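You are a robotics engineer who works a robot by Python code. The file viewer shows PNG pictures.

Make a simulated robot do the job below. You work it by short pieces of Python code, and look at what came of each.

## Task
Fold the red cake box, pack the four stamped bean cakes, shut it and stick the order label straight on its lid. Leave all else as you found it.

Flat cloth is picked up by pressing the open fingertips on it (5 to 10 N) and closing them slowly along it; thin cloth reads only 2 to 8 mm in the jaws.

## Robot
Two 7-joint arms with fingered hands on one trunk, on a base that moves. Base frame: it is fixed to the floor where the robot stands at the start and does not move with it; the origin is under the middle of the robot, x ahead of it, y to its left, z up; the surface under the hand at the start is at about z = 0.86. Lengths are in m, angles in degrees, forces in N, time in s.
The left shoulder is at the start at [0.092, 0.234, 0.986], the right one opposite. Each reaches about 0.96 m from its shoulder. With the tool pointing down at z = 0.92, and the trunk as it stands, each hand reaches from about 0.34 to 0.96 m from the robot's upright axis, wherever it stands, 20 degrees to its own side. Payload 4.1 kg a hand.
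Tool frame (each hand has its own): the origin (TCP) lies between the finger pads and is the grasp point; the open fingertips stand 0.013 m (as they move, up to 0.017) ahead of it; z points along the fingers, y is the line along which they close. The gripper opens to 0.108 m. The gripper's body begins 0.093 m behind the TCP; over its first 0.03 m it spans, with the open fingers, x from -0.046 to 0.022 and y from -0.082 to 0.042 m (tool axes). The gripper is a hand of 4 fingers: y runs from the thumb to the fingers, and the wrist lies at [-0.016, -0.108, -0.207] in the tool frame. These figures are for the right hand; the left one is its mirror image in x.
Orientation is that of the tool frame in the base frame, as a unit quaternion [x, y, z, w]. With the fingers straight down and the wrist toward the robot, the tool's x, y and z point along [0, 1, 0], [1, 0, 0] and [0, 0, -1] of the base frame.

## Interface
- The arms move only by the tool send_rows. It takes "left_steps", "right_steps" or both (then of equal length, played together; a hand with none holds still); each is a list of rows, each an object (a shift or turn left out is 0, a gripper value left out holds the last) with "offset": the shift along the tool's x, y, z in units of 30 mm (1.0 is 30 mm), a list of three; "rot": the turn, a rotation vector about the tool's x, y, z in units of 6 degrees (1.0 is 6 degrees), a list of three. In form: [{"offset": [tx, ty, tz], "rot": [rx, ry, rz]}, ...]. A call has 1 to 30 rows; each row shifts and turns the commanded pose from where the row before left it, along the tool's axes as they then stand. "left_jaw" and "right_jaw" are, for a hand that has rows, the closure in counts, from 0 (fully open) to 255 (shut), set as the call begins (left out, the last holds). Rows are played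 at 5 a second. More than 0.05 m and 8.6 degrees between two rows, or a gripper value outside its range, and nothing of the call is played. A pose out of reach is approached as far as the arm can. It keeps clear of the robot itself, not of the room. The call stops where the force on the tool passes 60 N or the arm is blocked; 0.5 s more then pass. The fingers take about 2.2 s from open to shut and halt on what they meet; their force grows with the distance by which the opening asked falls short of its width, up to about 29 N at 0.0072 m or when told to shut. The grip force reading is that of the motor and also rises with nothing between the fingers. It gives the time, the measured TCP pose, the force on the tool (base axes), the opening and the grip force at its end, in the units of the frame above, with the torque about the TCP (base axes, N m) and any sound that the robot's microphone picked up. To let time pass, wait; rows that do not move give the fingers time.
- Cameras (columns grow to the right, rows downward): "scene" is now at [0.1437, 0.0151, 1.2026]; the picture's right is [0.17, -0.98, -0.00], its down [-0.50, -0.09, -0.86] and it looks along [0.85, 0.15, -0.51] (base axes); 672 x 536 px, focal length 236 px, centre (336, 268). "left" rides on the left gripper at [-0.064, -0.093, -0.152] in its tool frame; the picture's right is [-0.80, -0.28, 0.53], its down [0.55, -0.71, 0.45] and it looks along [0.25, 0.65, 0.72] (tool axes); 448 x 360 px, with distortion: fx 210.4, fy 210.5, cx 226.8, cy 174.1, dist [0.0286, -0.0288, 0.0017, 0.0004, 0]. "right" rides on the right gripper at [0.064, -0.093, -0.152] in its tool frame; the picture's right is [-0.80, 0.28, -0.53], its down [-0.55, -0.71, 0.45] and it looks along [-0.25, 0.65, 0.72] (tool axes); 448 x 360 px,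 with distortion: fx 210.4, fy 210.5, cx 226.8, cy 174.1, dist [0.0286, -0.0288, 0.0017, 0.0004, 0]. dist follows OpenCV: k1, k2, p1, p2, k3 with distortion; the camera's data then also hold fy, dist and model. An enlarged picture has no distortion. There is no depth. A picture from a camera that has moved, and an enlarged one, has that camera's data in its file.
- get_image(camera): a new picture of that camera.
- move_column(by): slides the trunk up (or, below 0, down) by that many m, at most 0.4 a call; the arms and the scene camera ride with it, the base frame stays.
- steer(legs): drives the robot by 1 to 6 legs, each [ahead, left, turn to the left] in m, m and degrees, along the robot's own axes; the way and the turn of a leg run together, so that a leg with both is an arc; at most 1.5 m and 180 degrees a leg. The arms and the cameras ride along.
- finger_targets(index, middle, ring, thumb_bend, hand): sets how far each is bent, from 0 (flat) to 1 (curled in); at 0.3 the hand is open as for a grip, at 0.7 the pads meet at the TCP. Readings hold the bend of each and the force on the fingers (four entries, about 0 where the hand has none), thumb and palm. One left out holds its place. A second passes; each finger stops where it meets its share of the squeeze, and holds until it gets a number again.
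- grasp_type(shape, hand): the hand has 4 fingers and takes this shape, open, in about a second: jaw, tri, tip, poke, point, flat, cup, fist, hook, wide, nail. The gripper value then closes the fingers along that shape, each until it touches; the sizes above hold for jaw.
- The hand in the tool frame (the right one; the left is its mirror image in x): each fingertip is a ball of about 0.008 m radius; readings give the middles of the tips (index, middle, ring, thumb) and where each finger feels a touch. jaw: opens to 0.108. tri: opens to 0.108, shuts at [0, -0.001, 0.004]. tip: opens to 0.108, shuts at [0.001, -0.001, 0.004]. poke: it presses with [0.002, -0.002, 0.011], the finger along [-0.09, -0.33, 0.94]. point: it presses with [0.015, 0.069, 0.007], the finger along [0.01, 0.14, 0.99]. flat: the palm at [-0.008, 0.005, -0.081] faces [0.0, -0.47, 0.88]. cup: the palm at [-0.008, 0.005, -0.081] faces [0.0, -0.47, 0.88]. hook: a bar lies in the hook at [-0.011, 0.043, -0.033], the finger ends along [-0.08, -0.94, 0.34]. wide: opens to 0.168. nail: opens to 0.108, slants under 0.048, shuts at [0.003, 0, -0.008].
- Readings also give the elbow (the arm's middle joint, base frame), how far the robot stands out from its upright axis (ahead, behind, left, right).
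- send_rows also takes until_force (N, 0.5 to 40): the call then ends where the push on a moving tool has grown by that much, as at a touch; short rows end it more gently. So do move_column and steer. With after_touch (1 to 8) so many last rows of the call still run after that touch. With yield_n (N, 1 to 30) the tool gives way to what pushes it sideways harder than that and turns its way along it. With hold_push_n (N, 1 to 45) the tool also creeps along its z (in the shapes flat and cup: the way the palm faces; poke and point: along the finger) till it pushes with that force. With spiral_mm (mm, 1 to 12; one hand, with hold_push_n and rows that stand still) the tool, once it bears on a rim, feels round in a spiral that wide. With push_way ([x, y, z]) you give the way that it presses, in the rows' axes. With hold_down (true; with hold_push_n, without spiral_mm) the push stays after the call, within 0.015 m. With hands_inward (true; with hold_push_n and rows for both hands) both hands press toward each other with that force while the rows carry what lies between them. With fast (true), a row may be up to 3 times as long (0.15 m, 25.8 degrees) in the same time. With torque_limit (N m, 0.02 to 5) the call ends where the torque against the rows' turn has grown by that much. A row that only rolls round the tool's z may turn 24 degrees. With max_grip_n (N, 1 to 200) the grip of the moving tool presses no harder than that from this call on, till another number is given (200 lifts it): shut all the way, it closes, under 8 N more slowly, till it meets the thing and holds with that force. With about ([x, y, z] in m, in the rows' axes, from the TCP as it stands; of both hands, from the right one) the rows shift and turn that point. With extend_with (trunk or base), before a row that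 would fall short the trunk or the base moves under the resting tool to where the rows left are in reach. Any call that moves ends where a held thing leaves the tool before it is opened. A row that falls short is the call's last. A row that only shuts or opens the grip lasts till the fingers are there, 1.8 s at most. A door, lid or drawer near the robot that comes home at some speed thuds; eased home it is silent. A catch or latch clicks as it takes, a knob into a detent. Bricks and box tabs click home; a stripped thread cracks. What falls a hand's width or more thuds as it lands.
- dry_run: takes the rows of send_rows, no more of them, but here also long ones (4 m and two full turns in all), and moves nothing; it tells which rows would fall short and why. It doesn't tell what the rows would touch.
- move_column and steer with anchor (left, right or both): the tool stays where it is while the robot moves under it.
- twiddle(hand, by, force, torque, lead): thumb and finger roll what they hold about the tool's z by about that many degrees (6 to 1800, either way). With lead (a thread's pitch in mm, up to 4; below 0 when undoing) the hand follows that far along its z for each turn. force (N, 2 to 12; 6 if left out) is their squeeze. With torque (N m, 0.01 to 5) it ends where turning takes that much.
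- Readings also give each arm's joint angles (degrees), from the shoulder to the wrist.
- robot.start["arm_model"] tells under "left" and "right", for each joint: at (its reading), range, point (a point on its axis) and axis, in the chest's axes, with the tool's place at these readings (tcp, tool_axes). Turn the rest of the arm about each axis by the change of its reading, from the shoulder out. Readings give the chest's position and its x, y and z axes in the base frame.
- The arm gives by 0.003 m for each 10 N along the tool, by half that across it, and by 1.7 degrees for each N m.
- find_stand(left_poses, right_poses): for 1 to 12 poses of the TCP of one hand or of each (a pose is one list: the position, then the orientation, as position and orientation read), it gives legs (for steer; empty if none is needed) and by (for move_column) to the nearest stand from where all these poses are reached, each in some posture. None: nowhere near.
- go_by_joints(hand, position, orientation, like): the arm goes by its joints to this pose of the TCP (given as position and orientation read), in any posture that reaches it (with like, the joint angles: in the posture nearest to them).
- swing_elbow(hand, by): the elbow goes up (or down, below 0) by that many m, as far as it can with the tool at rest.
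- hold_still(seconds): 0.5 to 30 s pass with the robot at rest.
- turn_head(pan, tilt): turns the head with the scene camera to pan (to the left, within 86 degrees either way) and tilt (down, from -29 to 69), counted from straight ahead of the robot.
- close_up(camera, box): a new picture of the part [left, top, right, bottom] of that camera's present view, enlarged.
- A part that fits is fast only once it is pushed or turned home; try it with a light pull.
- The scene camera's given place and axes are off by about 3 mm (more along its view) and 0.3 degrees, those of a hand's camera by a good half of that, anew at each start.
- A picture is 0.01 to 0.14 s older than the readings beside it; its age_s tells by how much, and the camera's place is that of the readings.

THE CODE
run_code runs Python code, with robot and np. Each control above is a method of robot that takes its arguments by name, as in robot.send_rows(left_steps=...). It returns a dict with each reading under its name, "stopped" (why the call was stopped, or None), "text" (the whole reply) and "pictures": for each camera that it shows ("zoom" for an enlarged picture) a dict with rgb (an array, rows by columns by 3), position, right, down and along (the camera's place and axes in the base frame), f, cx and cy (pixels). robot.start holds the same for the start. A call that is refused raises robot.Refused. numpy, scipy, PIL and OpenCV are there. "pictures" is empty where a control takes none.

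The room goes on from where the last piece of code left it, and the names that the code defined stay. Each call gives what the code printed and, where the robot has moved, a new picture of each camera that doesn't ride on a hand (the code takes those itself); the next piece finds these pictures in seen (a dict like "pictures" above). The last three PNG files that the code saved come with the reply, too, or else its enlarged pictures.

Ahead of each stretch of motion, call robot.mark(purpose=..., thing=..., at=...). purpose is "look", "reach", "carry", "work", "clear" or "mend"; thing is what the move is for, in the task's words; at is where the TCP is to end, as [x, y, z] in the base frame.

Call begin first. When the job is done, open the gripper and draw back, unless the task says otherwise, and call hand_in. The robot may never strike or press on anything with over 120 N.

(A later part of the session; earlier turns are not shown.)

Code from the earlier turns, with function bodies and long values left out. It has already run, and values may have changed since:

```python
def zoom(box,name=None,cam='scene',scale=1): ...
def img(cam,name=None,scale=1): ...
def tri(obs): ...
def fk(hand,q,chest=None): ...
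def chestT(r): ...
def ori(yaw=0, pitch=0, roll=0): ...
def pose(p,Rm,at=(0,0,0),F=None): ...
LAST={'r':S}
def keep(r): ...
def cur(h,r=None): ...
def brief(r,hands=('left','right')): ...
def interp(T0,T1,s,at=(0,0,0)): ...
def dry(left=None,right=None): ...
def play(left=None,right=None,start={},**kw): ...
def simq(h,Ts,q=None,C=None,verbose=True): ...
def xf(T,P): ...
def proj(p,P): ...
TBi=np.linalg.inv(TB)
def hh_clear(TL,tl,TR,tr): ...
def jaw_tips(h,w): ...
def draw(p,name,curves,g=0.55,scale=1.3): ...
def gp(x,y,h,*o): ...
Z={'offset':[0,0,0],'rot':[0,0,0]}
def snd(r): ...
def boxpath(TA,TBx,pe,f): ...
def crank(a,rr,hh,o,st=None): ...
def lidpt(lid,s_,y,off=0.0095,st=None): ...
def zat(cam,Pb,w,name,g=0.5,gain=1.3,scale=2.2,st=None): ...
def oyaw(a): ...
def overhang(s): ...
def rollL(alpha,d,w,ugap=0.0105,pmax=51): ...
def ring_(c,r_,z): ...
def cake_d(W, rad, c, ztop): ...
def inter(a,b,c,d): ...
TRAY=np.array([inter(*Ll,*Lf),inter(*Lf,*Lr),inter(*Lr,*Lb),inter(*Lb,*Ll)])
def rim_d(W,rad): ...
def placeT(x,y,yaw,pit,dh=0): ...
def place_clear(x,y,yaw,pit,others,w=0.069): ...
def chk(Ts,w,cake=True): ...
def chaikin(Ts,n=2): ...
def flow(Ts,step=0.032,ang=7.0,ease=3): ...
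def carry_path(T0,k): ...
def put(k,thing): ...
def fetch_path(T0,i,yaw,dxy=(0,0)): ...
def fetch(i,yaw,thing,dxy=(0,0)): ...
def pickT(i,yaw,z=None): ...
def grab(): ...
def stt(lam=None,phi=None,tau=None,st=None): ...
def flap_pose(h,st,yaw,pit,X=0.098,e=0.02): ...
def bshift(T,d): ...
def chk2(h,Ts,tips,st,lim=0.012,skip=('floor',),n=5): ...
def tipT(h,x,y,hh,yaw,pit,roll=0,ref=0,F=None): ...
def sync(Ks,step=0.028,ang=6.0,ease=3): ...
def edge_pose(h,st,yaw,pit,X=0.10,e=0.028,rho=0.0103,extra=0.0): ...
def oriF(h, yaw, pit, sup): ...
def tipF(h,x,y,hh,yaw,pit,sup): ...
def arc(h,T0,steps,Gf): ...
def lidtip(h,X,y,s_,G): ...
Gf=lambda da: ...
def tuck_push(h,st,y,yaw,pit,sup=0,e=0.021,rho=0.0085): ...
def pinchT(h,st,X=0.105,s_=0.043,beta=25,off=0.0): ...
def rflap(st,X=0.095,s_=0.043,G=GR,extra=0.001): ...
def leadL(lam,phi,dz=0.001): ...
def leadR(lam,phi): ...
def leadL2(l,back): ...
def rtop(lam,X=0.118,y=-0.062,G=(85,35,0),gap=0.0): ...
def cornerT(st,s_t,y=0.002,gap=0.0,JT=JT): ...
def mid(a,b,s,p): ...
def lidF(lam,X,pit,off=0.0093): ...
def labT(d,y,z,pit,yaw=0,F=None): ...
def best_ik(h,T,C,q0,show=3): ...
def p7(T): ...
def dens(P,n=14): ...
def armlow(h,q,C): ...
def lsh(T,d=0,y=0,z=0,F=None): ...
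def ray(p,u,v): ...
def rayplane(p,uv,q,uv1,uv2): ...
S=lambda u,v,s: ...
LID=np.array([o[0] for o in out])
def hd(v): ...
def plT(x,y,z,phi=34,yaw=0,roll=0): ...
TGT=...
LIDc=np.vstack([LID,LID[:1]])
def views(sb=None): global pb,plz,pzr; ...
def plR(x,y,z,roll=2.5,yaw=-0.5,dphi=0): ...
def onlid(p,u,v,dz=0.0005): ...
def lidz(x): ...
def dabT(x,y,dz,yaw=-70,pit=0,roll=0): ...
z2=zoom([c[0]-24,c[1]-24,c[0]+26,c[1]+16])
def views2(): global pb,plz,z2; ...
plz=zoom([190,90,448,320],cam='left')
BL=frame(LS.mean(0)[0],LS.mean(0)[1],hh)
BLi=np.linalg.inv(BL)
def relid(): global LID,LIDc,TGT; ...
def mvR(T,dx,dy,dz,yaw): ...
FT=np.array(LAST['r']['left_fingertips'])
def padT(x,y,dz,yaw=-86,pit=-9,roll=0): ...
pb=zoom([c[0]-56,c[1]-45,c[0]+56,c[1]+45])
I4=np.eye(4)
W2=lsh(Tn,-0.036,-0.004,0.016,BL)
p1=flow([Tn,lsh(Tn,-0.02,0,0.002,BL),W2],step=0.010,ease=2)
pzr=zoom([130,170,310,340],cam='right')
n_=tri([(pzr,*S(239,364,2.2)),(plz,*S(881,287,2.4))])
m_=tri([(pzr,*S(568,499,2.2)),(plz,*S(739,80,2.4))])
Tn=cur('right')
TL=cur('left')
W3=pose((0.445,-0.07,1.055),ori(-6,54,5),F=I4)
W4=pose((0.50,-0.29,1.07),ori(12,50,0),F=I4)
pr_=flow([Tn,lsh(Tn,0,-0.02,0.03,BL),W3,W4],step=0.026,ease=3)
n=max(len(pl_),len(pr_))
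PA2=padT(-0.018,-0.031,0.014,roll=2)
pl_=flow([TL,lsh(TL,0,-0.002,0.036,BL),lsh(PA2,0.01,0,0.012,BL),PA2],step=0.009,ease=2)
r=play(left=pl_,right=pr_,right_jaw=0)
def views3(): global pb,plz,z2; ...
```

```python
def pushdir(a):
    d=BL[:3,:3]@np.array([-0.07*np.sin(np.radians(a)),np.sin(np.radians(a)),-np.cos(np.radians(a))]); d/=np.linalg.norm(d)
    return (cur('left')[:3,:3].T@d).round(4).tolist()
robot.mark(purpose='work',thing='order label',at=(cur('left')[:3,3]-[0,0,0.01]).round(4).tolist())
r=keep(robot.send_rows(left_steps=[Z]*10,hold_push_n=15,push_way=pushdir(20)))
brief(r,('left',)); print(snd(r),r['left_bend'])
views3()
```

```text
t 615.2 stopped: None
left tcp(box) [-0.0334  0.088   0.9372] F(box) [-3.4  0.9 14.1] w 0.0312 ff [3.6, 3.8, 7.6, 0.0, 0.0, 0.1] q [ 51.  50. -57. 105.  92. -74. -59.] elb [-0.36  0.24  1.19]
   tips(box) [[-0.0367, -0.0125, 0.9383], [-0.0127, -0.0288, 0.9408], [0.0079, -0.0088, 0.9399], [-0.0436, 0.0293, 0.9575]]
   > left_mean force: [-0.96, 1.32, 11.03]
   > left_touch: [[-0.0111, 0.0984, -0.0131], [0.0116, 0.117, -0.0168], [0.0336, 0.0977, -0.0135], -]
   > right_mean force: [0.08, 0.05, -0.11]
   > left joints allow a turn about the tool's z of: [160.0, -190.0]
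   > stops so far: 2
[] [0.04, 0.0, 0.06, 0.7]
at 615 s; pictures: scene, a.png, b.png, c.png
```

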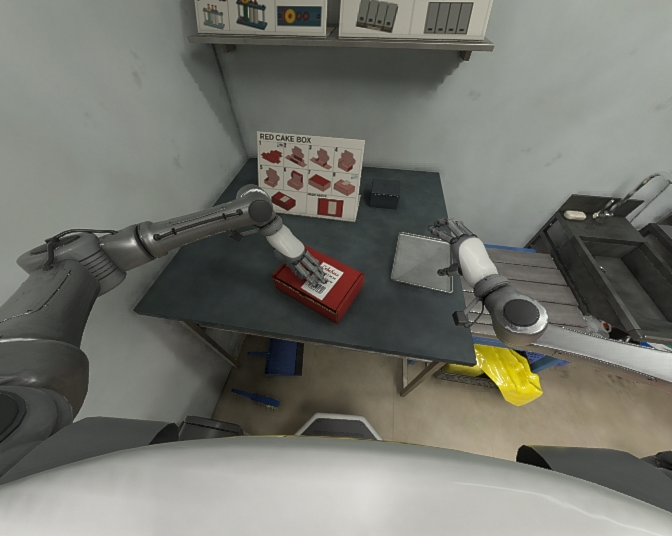

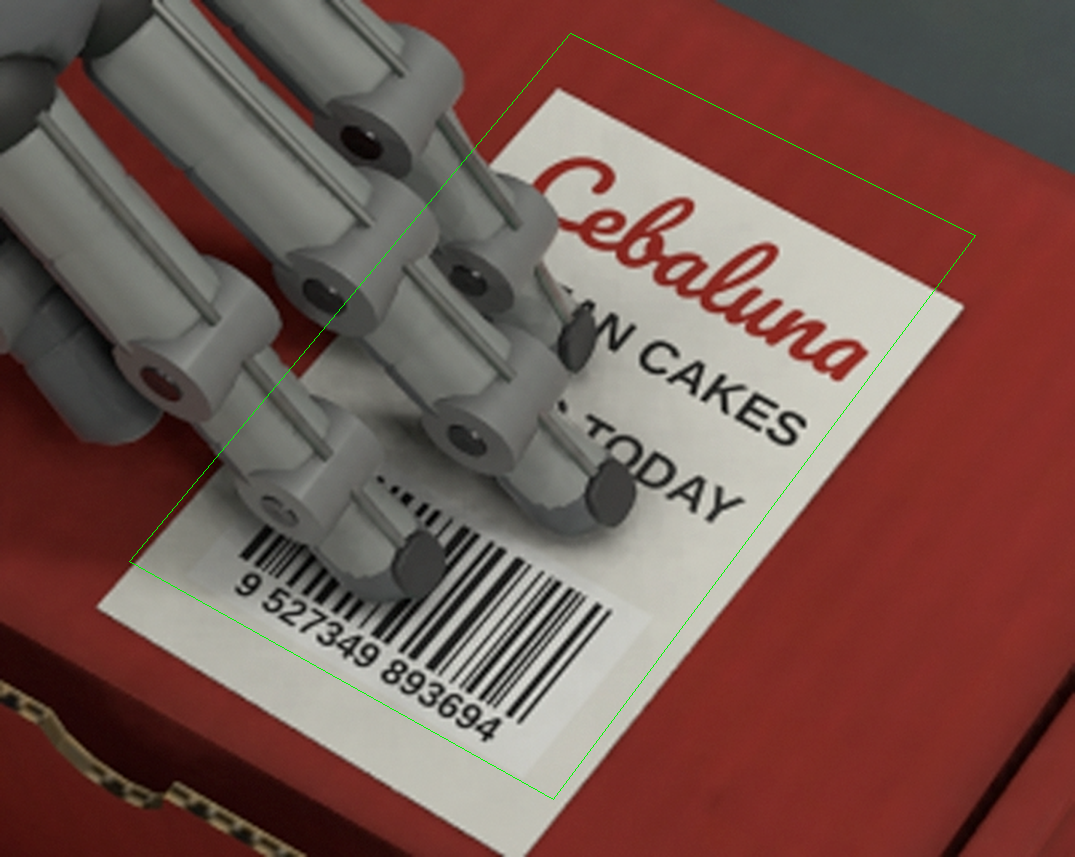

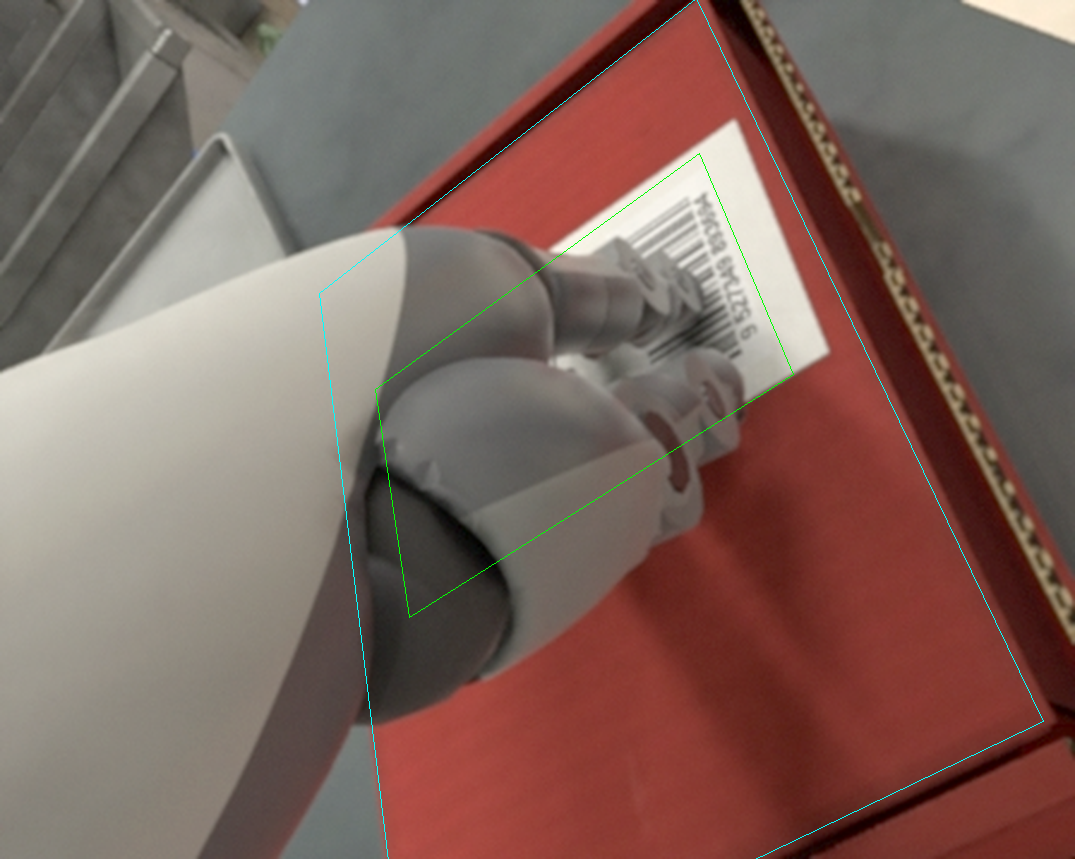

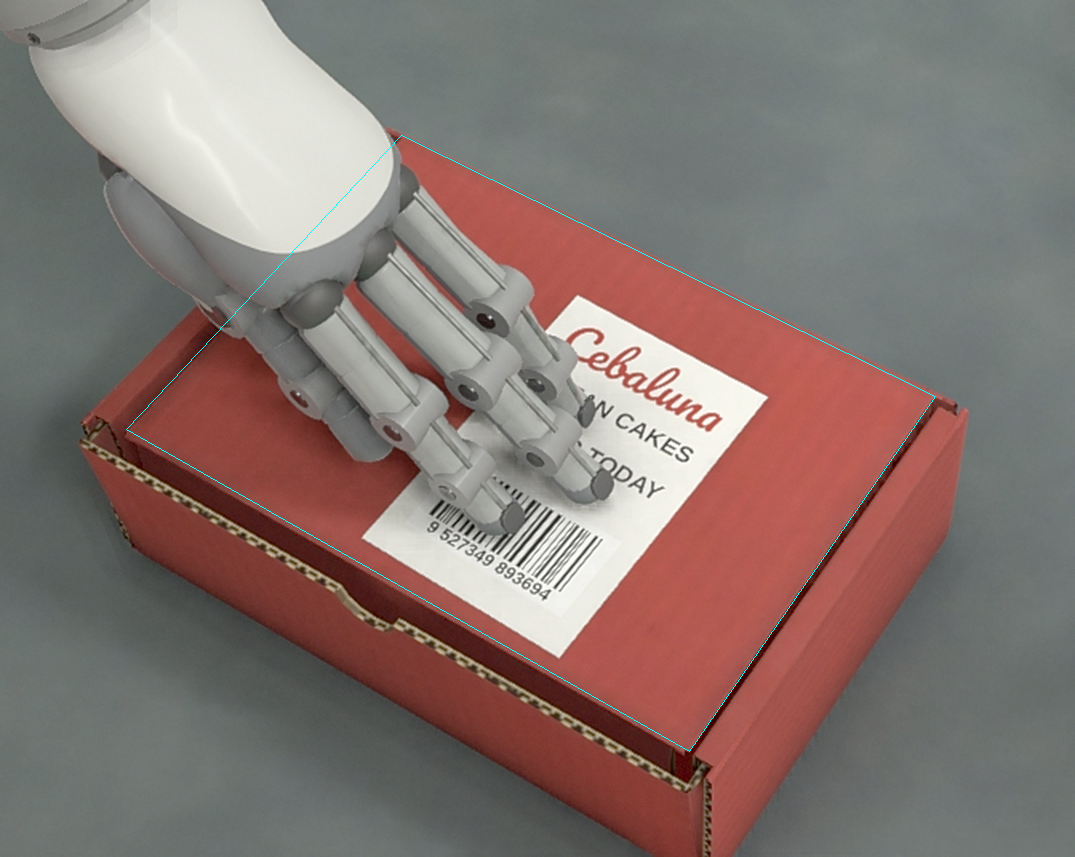

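```python
FT=np.array([[-0.0112,0.0955,-0.0175],[0.0112,0.1142,-0.0207],[0.034,0.0958,-0.0164],[-0.0139,0.0534,-0.0304]])
def dab(x,y,N=17,roll=2,off=0.011):
    TL=cur('left'); PAx=padT(x,y,0.005+off,roll=roll)
    mid=interp(TL,PAx,0.5); 
    up=lsh(TL,0,-0.005,0.032,BL); up2=lsh(PAx,0,0,0.008,BL)
    p=flow([TL,up,up2,PAx],step=0.010,ease=2)
    robot.mark(purpose='work',thing='order label',at=padT(x,y,-0.006,roll=roll)[:3,3].round(4).tolist())
    r=play(left=p); brief(r,('left',))
    if r['stopped']: return r
    r=keep(robot.send_rows(left_steps=[Z]*10,hold_push_n=N,push_way=pushdir(20)))
    brief(r,('left',)); print(snd(r),r['left_bend']); return r
r=dab(-0.039,-0.046,roll=4.5)
views3()
```

```text
t 617.1 stopped: None
left tcp(box) [-0.0583  0.0696  0.946 ] F(box) [-0.2  0.5 -0.4] w 0.0302 ff [0.0, 0.1, 0.0, 0.0, 0.0, 0.0] q [ 49.  54. -57. 115.  87. -72. -53.] elb [-0.38  0.26  1.2 ]
   tips(box) [[-0.0602, -0.0295, 0.9429], [-0.0372, -0.0462, 0.9445], [-0.016, -0.0231, 0.9446], [-0.069, 0.0102, 0.964]]
   > left joints allow a turn about the tool's z of: [190.0, -180.0]
   > stops so far: 2
t 619.4 stopped: None
left tcp(box) [-0.0572  0.0743  0.9329] F(box) [-1.5  1.3 16.7] w 0.0318 ff [6.6, 2.5, 7.3, 0.0, 0.1, 0.0] q [ 47.  54. -56. 112.  89. -70. -57.] elb [-0.39  0.26  1.19]
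   tips(box) [[-0.0601, -0.027, 0.9369], [-0.0367, -0.0432, 0.9386], [-0.0156, -0.0204, 0.9372], [-0.0684, 0.0159, 0.9536]]
   > left_mean force: [-0.5, 0.64, 11.07]
   > left_touch: [[-0.0101, 0.1, -0.0149], [0.0121, 0.1167, -0.017], [0.0352, 0.0975, -0.0132], -]
   > right_mean force: [0.23, 0.04, 0.05]
   > left joints allow a turn about the tool's z of: [190.0, -190.0]
   > stops so far: 2
[] [0.03, 0.0, 0.07, 0.7]
at 619 s; pictures: scene, a.png, b.png, c.png
```

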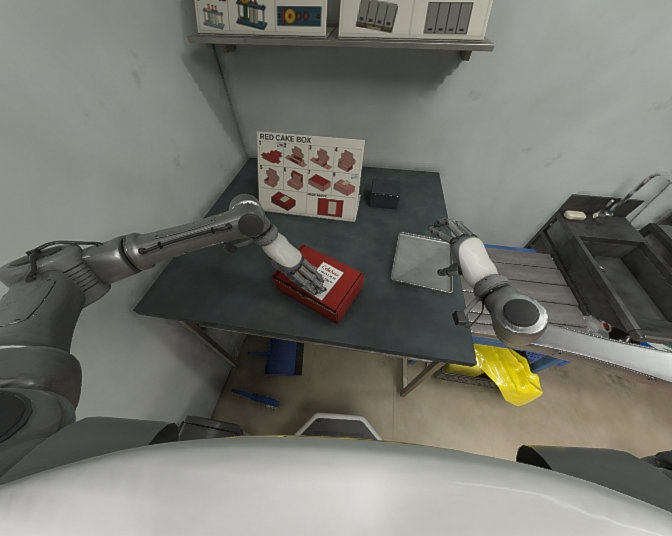

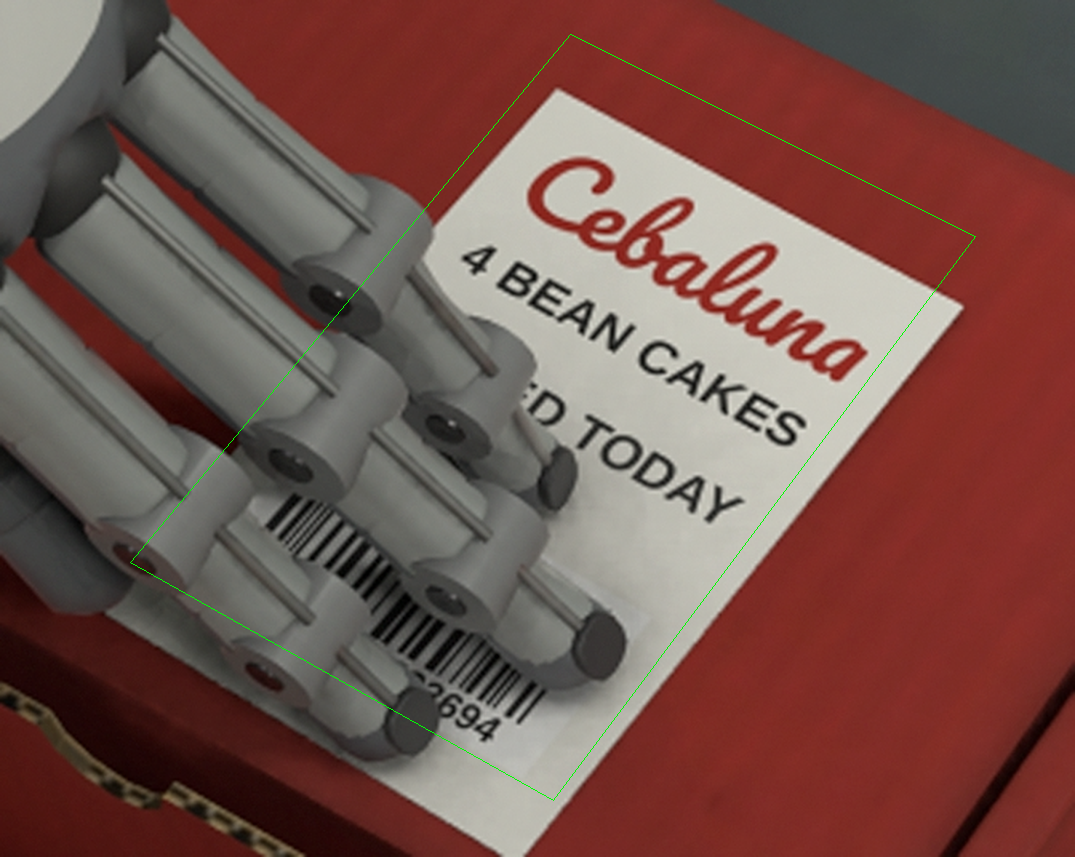

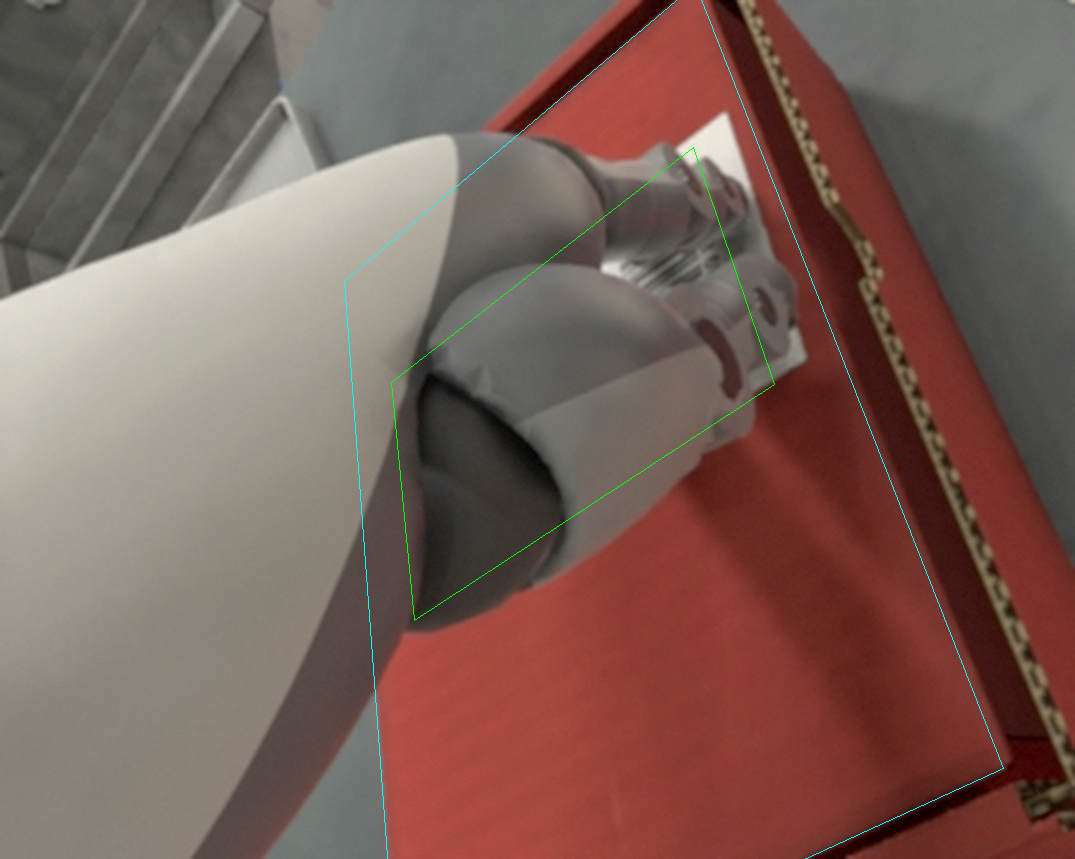

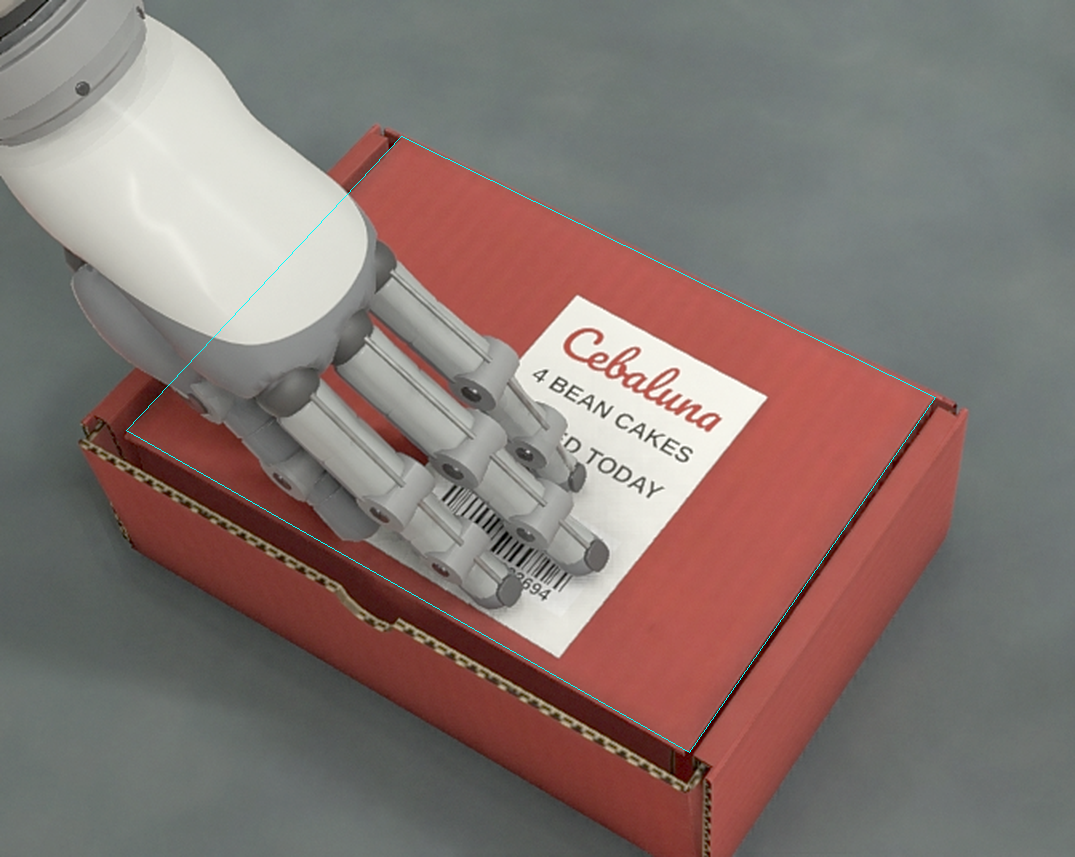

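```python
r=dab(0.013,-0.048,roll=3,off=0.012)
views3()
```

```text
t 621.7 stopped: None
left tcp(box) [-0.0037  0.0694  0.9491] F(box) [ 0.5 -0.6 -0.7] w 0.0301 ff [0.0, 0.0, 0.1, 0.0, 0.0, 0.1] q [ 54.  47. -58. 104.  89. -76. -55.] elb [-0.33  0.24  1.19]
   tips(box) [[-0.0072, -0.0281, 0.9458], [0.0171, -0.0464, 0.9467], [0.0388, -0.0223, 0.9468], [-0.0146, 0.0101, 0.9673]]
   > left joints allow a turn about the tool's z of: [150.0, -180.0]
   > stops so far: 2
t 623.8 stopped: None
left tcp(box) [-0.0029  0.0723  0.9356] F(box) [-1.9  1.  16.2] w 0.0314 ff [5.4, 1.6, 9.3, 0.0, 0.0, 0.1] q [ 52.  47. -57. 102.  90. -74. -60.] elb [-0.34  0.23  1.18]
   tips(box) [[-0.0053, -0.028, 0.9382], [0.0165, -0.0442, 0.9401], [0.0407, -0.0222, 0.9393], [-0.0142, 0.0139, 0.9561]]
   > left_mean force: [-0.43, 0.61, 10.81]
   > left_touch: [[-0.0086, 0.0985, -0.0139], [0.0124, 0.1171, -0.0171], [0.0361, 0.0966, -0.0136], -]
   > right_mean force: [-0.09, -0.28, 0.1]
   > left joints allow a turn about the tool's z of: [150.0, -190.0]
   > stops so far: 2
[] [0.04, 0.0, 0.08, 0.7]
at 624 s; pictures: scene, a.png, b.png, c.png
```

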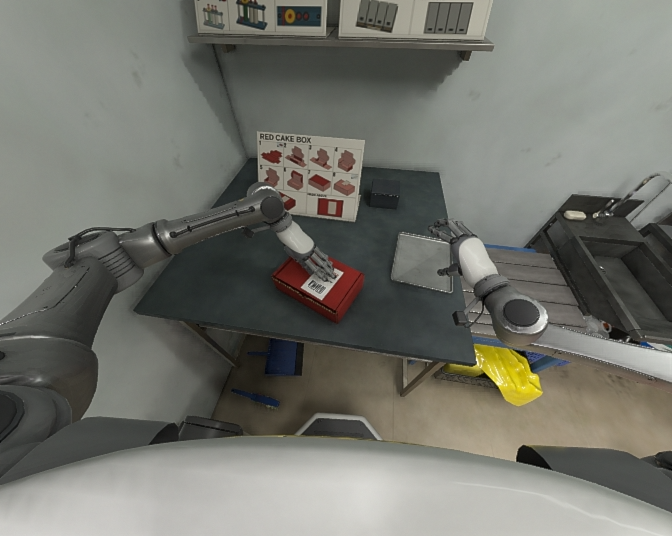

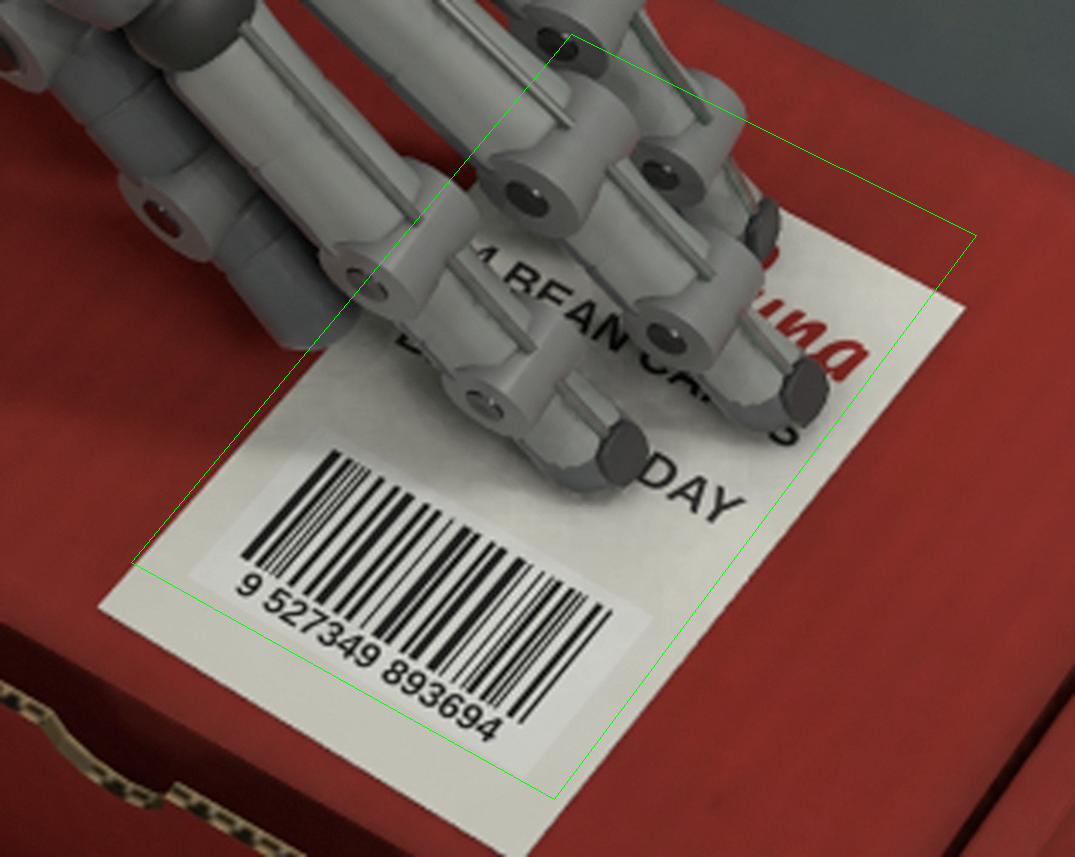

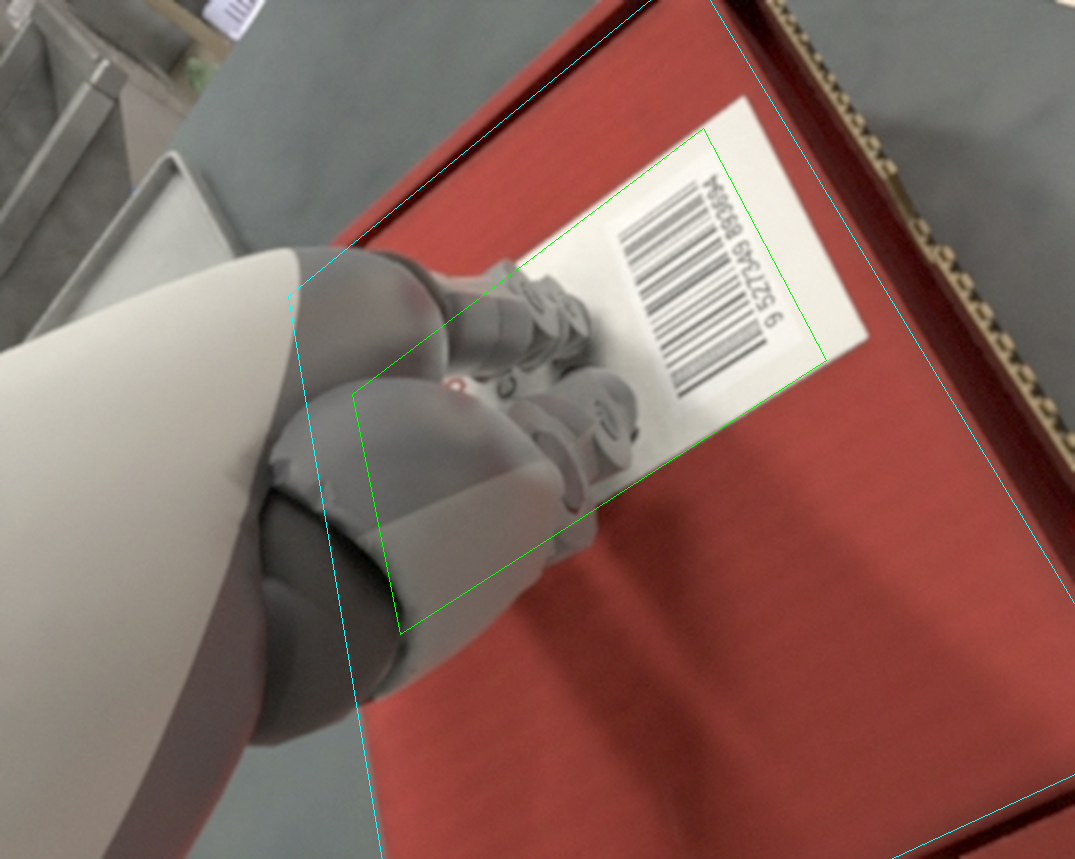

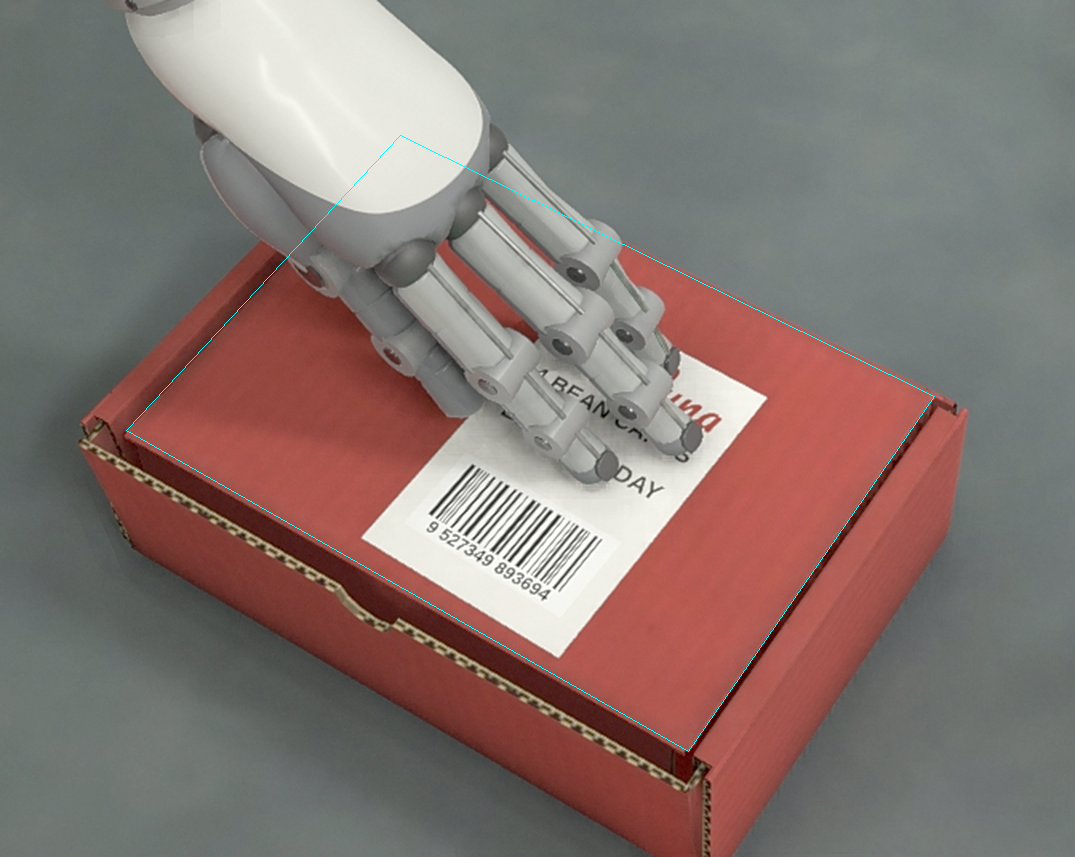

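```python
pb_before=pb; z2_before=z2
TL=cur('left'); stp=(TL[:3,:3].T@BL[:3,:3]@np.array([0.002,0,0])/0.03).round(5).tolist()
robot.mark(purpose='work',thing='order label',at=lsh(TL,0.01,-0.003,0.009,BL)[:3,3].round(4).tolist())
r=keep(robot.send_rows(left_steps=[Z]*8+[{'offset':stp,'rot':[0,0,0]}]*5,hold_push_n=1.6,push_way=pushdir(20)))
brief(r,('left',)); print(snd(r),r['left_bend'])
views3()
```

```text
t 626.8 stopped: None
left tcp(box) [0.006  0.0707 0.942 ] F(box) [-1.1  0.5  2.1] w 0.0299 ff [0.6, 0.2, 1.8, 0.0, 0.0, 0.0] q [ 54.  45. -58. 101.  89. -76. -57.] elb [-0.33  0.23  1.19]
   tips(box) [[0.003, -0.0264, 0.9392], [0.0255, -0.0446, 0.9405], [0.0481, -0.0201, 0.94], [-0.0049, 0.0115, 0.9606]]
   > left_touch: [[-0.0092, 0.0966, -0.0097], -, [0.0365, 0.0937, -0.0088], -]
   > left joints allow a turn about the tool's z of: [150.0, -180.0]
   > stops so far: 2
[] [0.06, 0.0, 0.1, 0.7]
at 627 s; pictures: scene, a.png, b.png, c.png
```

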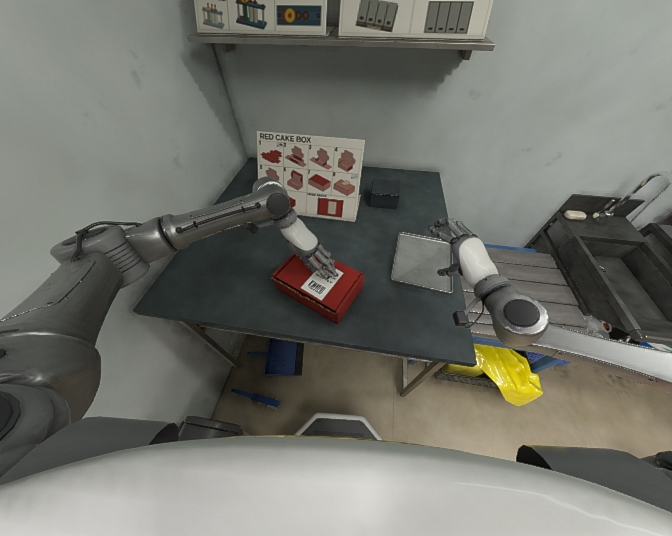

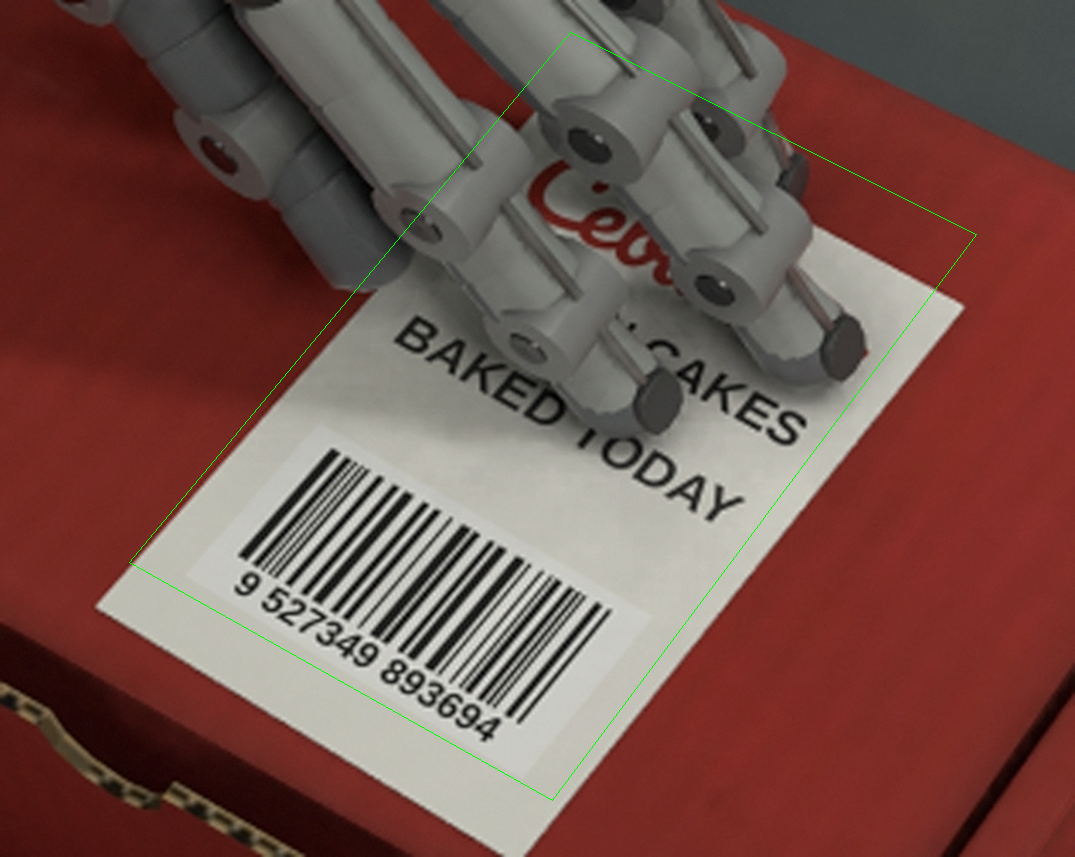

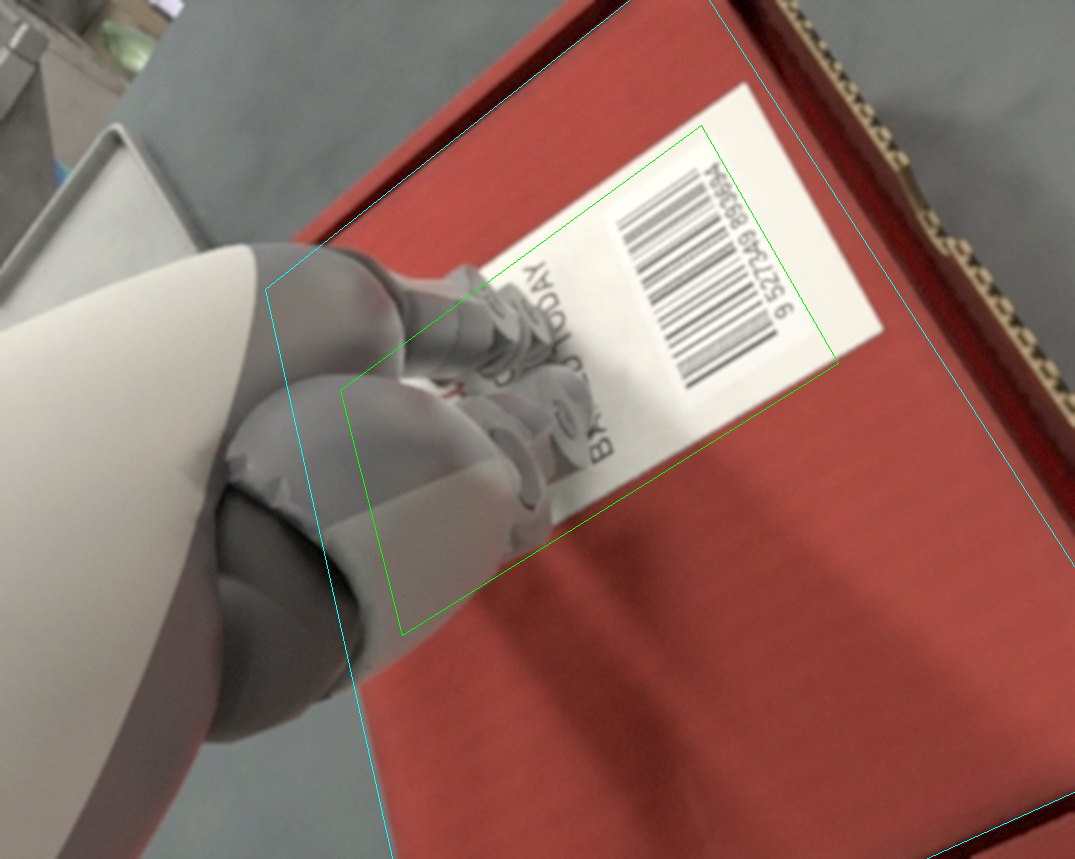

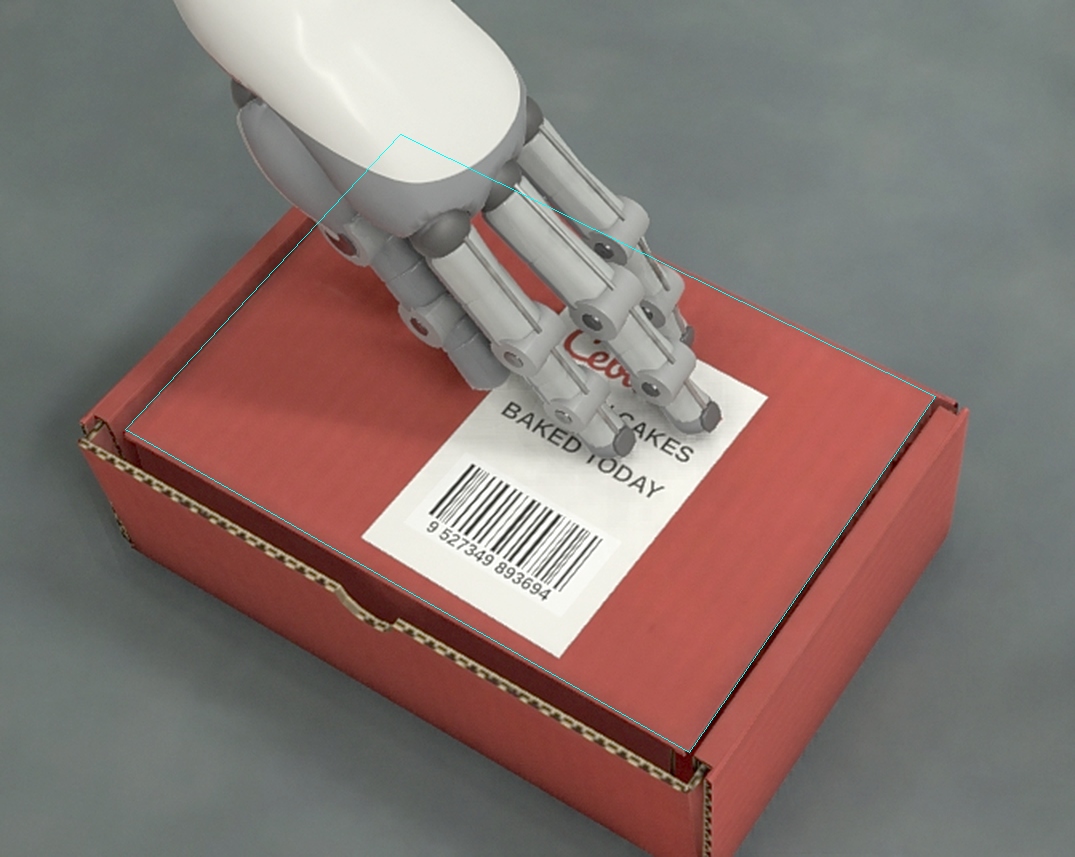

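```python
TL=cur('left')
LE=pose((0.63,0.22,1.08),ori(-95,0),F=I4)
pl_=flow([TL,lsh(TL,0,0.005,0.07,BL),LE],step=0.024,ease=3); dry(left=pl_)
o=simq('left',pl_); C=chestT(LAST['r'])
print([xf(TBi,fk('left',q,C)[1][[3,5]])[:,1].round(2).tolist() for q,e in o])
print(TL[:3,3],xf(LE,FT).round(3))
```

```text
every row is in reach
left fingertips at the last pose, as now bent (base frame): [[0.612, 0.124, 1.098], [0.632, 0.104, 1.102], [0.658, 0.124, 1.096], [0.611, 0.168, 1.111]]
    [ 55.  45. -58. 100.  90. -76. -58.] [-0.32  0.23  1.19]
    [ 57.  47. -56. 102.  93. -78. -56.] [-0.32  0.24  1.21]
    [ 57.  51. -52. 103.  97. -79. -54.] [-0.34  0.25  1.23]
    [ 56.  56. -48. 102. 101. -78. -53.] [-0.37  0.27  1.24]
    [ 55.  60. -45.  99. 105. -77. -53.] [-0.4   0.28  1.25]
    [ 53.  63. -42.  96. 109. -77. -52.] [-0.42  0.28  1.26]
    [ 53.  64. -42.  96. 110. -77. -52.] [-0.42  0.28  1.26]
[[0.44, 0.22], [0.44, 0.22], [0.45, 0.23], [0.46, 0.24], [0.47, 0.26], [0.48, 0.29], [0.49, 0.32], [0.5, 0.34], [0.51, 0.37], [0.52, 0.4], [0.52, 0.42], [0.52, 0.42]]
[0.583  0.0743 0.942 ] [[0.611 0.126 1.098]
 [0.631 0.105 1.101]
 [0.656 0.122 1.096]
 [0.611 0.168 1.11 ]]
at 627 s; pictures: scene
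```

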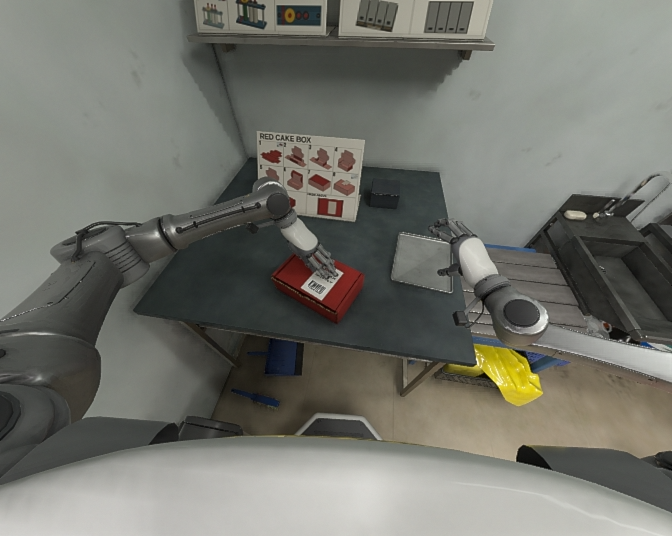

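```python
LE=pose((0.635,0.20,1.08),ori(-95,0),F=I4)
pl_=flow([TL,lsh(TL,0,0.005,0.07,BL),LE],step=0.024,ease=3)
robot.mark(purpose='clear',thing='red cake box',at=LE[:3,3].round(4).tolist())
r=play(left=pl_,left_jaw=0)
brief(r); print(snd(r))
ps=img('scene'); c=proj(ps,LID).mean(0); pb=zoom([c[0]-56,c[1]-42,c[0]+56,c[1]+48]); draw(pb,'a.png',[],g=0.6,scale=1.6)
pl=img('left'); c=proj(pl,LID).mean(0); print(proj(pl,LID)); c=np.clip(c,[100,90],[348,270]); plz=zoom([c[0]-100,c[1]-90,c[0]+100,c[1]+90],cam='left'); draw(plz,'b.png',[],g=0.6,scale=2.4)
pw=zoom([130,110,500,400]); draw(pw,'c.png',[(np.vstack([TRAY,TRAY[:1]]),(0,255,0))] if np.array(TRAY).shape[1]==3 else [],g=0.7,scale=1.6)
```

```text
t 629.5 stopped: None
left tcp(box) [-0.023   0.2039  1.0814] F(box) [ 0.4  0.1 -0.8] w 0.0 ff [0.1, 0.0, 0.0, 0.0, 0.0, 0.1] q [ 54.  62. -42.  97. 108. -76. -49.] elb [-0.41  0.28  1.26]
   tips(box) [[0.0161, 0.1098, 1.1045], [0.045, 0.1108, 1.1018], [0.0602, 0.13, 1.1058], [-0.008, 0.1505, 1.1115]]
right tcp(box) [ 0.1475 -0.2737  1.0701] F(box) [0.1 0.1 0. ] w 0.1061 ff [0.1, 0.0, 0.0, 0.1, 0.1, 0.0] q [ 19.  74. -60. 127. -56. -45. 116.] elb [-0.   -0.78  1.2 ]
   tips(box) [[0.1682, -0.2383, 1.1106], [0.1833, -0.2482, 1.1151], [0.1952, -0.2632, 1.1172], [0.1268, -0.3061, 1.0225]]
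   > left joints allow a turn about the tool's z of: [140.0, -190.0]
   > stops so far: 2
[]
[[232.8387 189.5206]
 [246.3019 101.7193]
 [316.6207  79.8804]
 [320.9569 183.1505]]
at 629 s; pictures: scene, a.png, b.png, c.png
```

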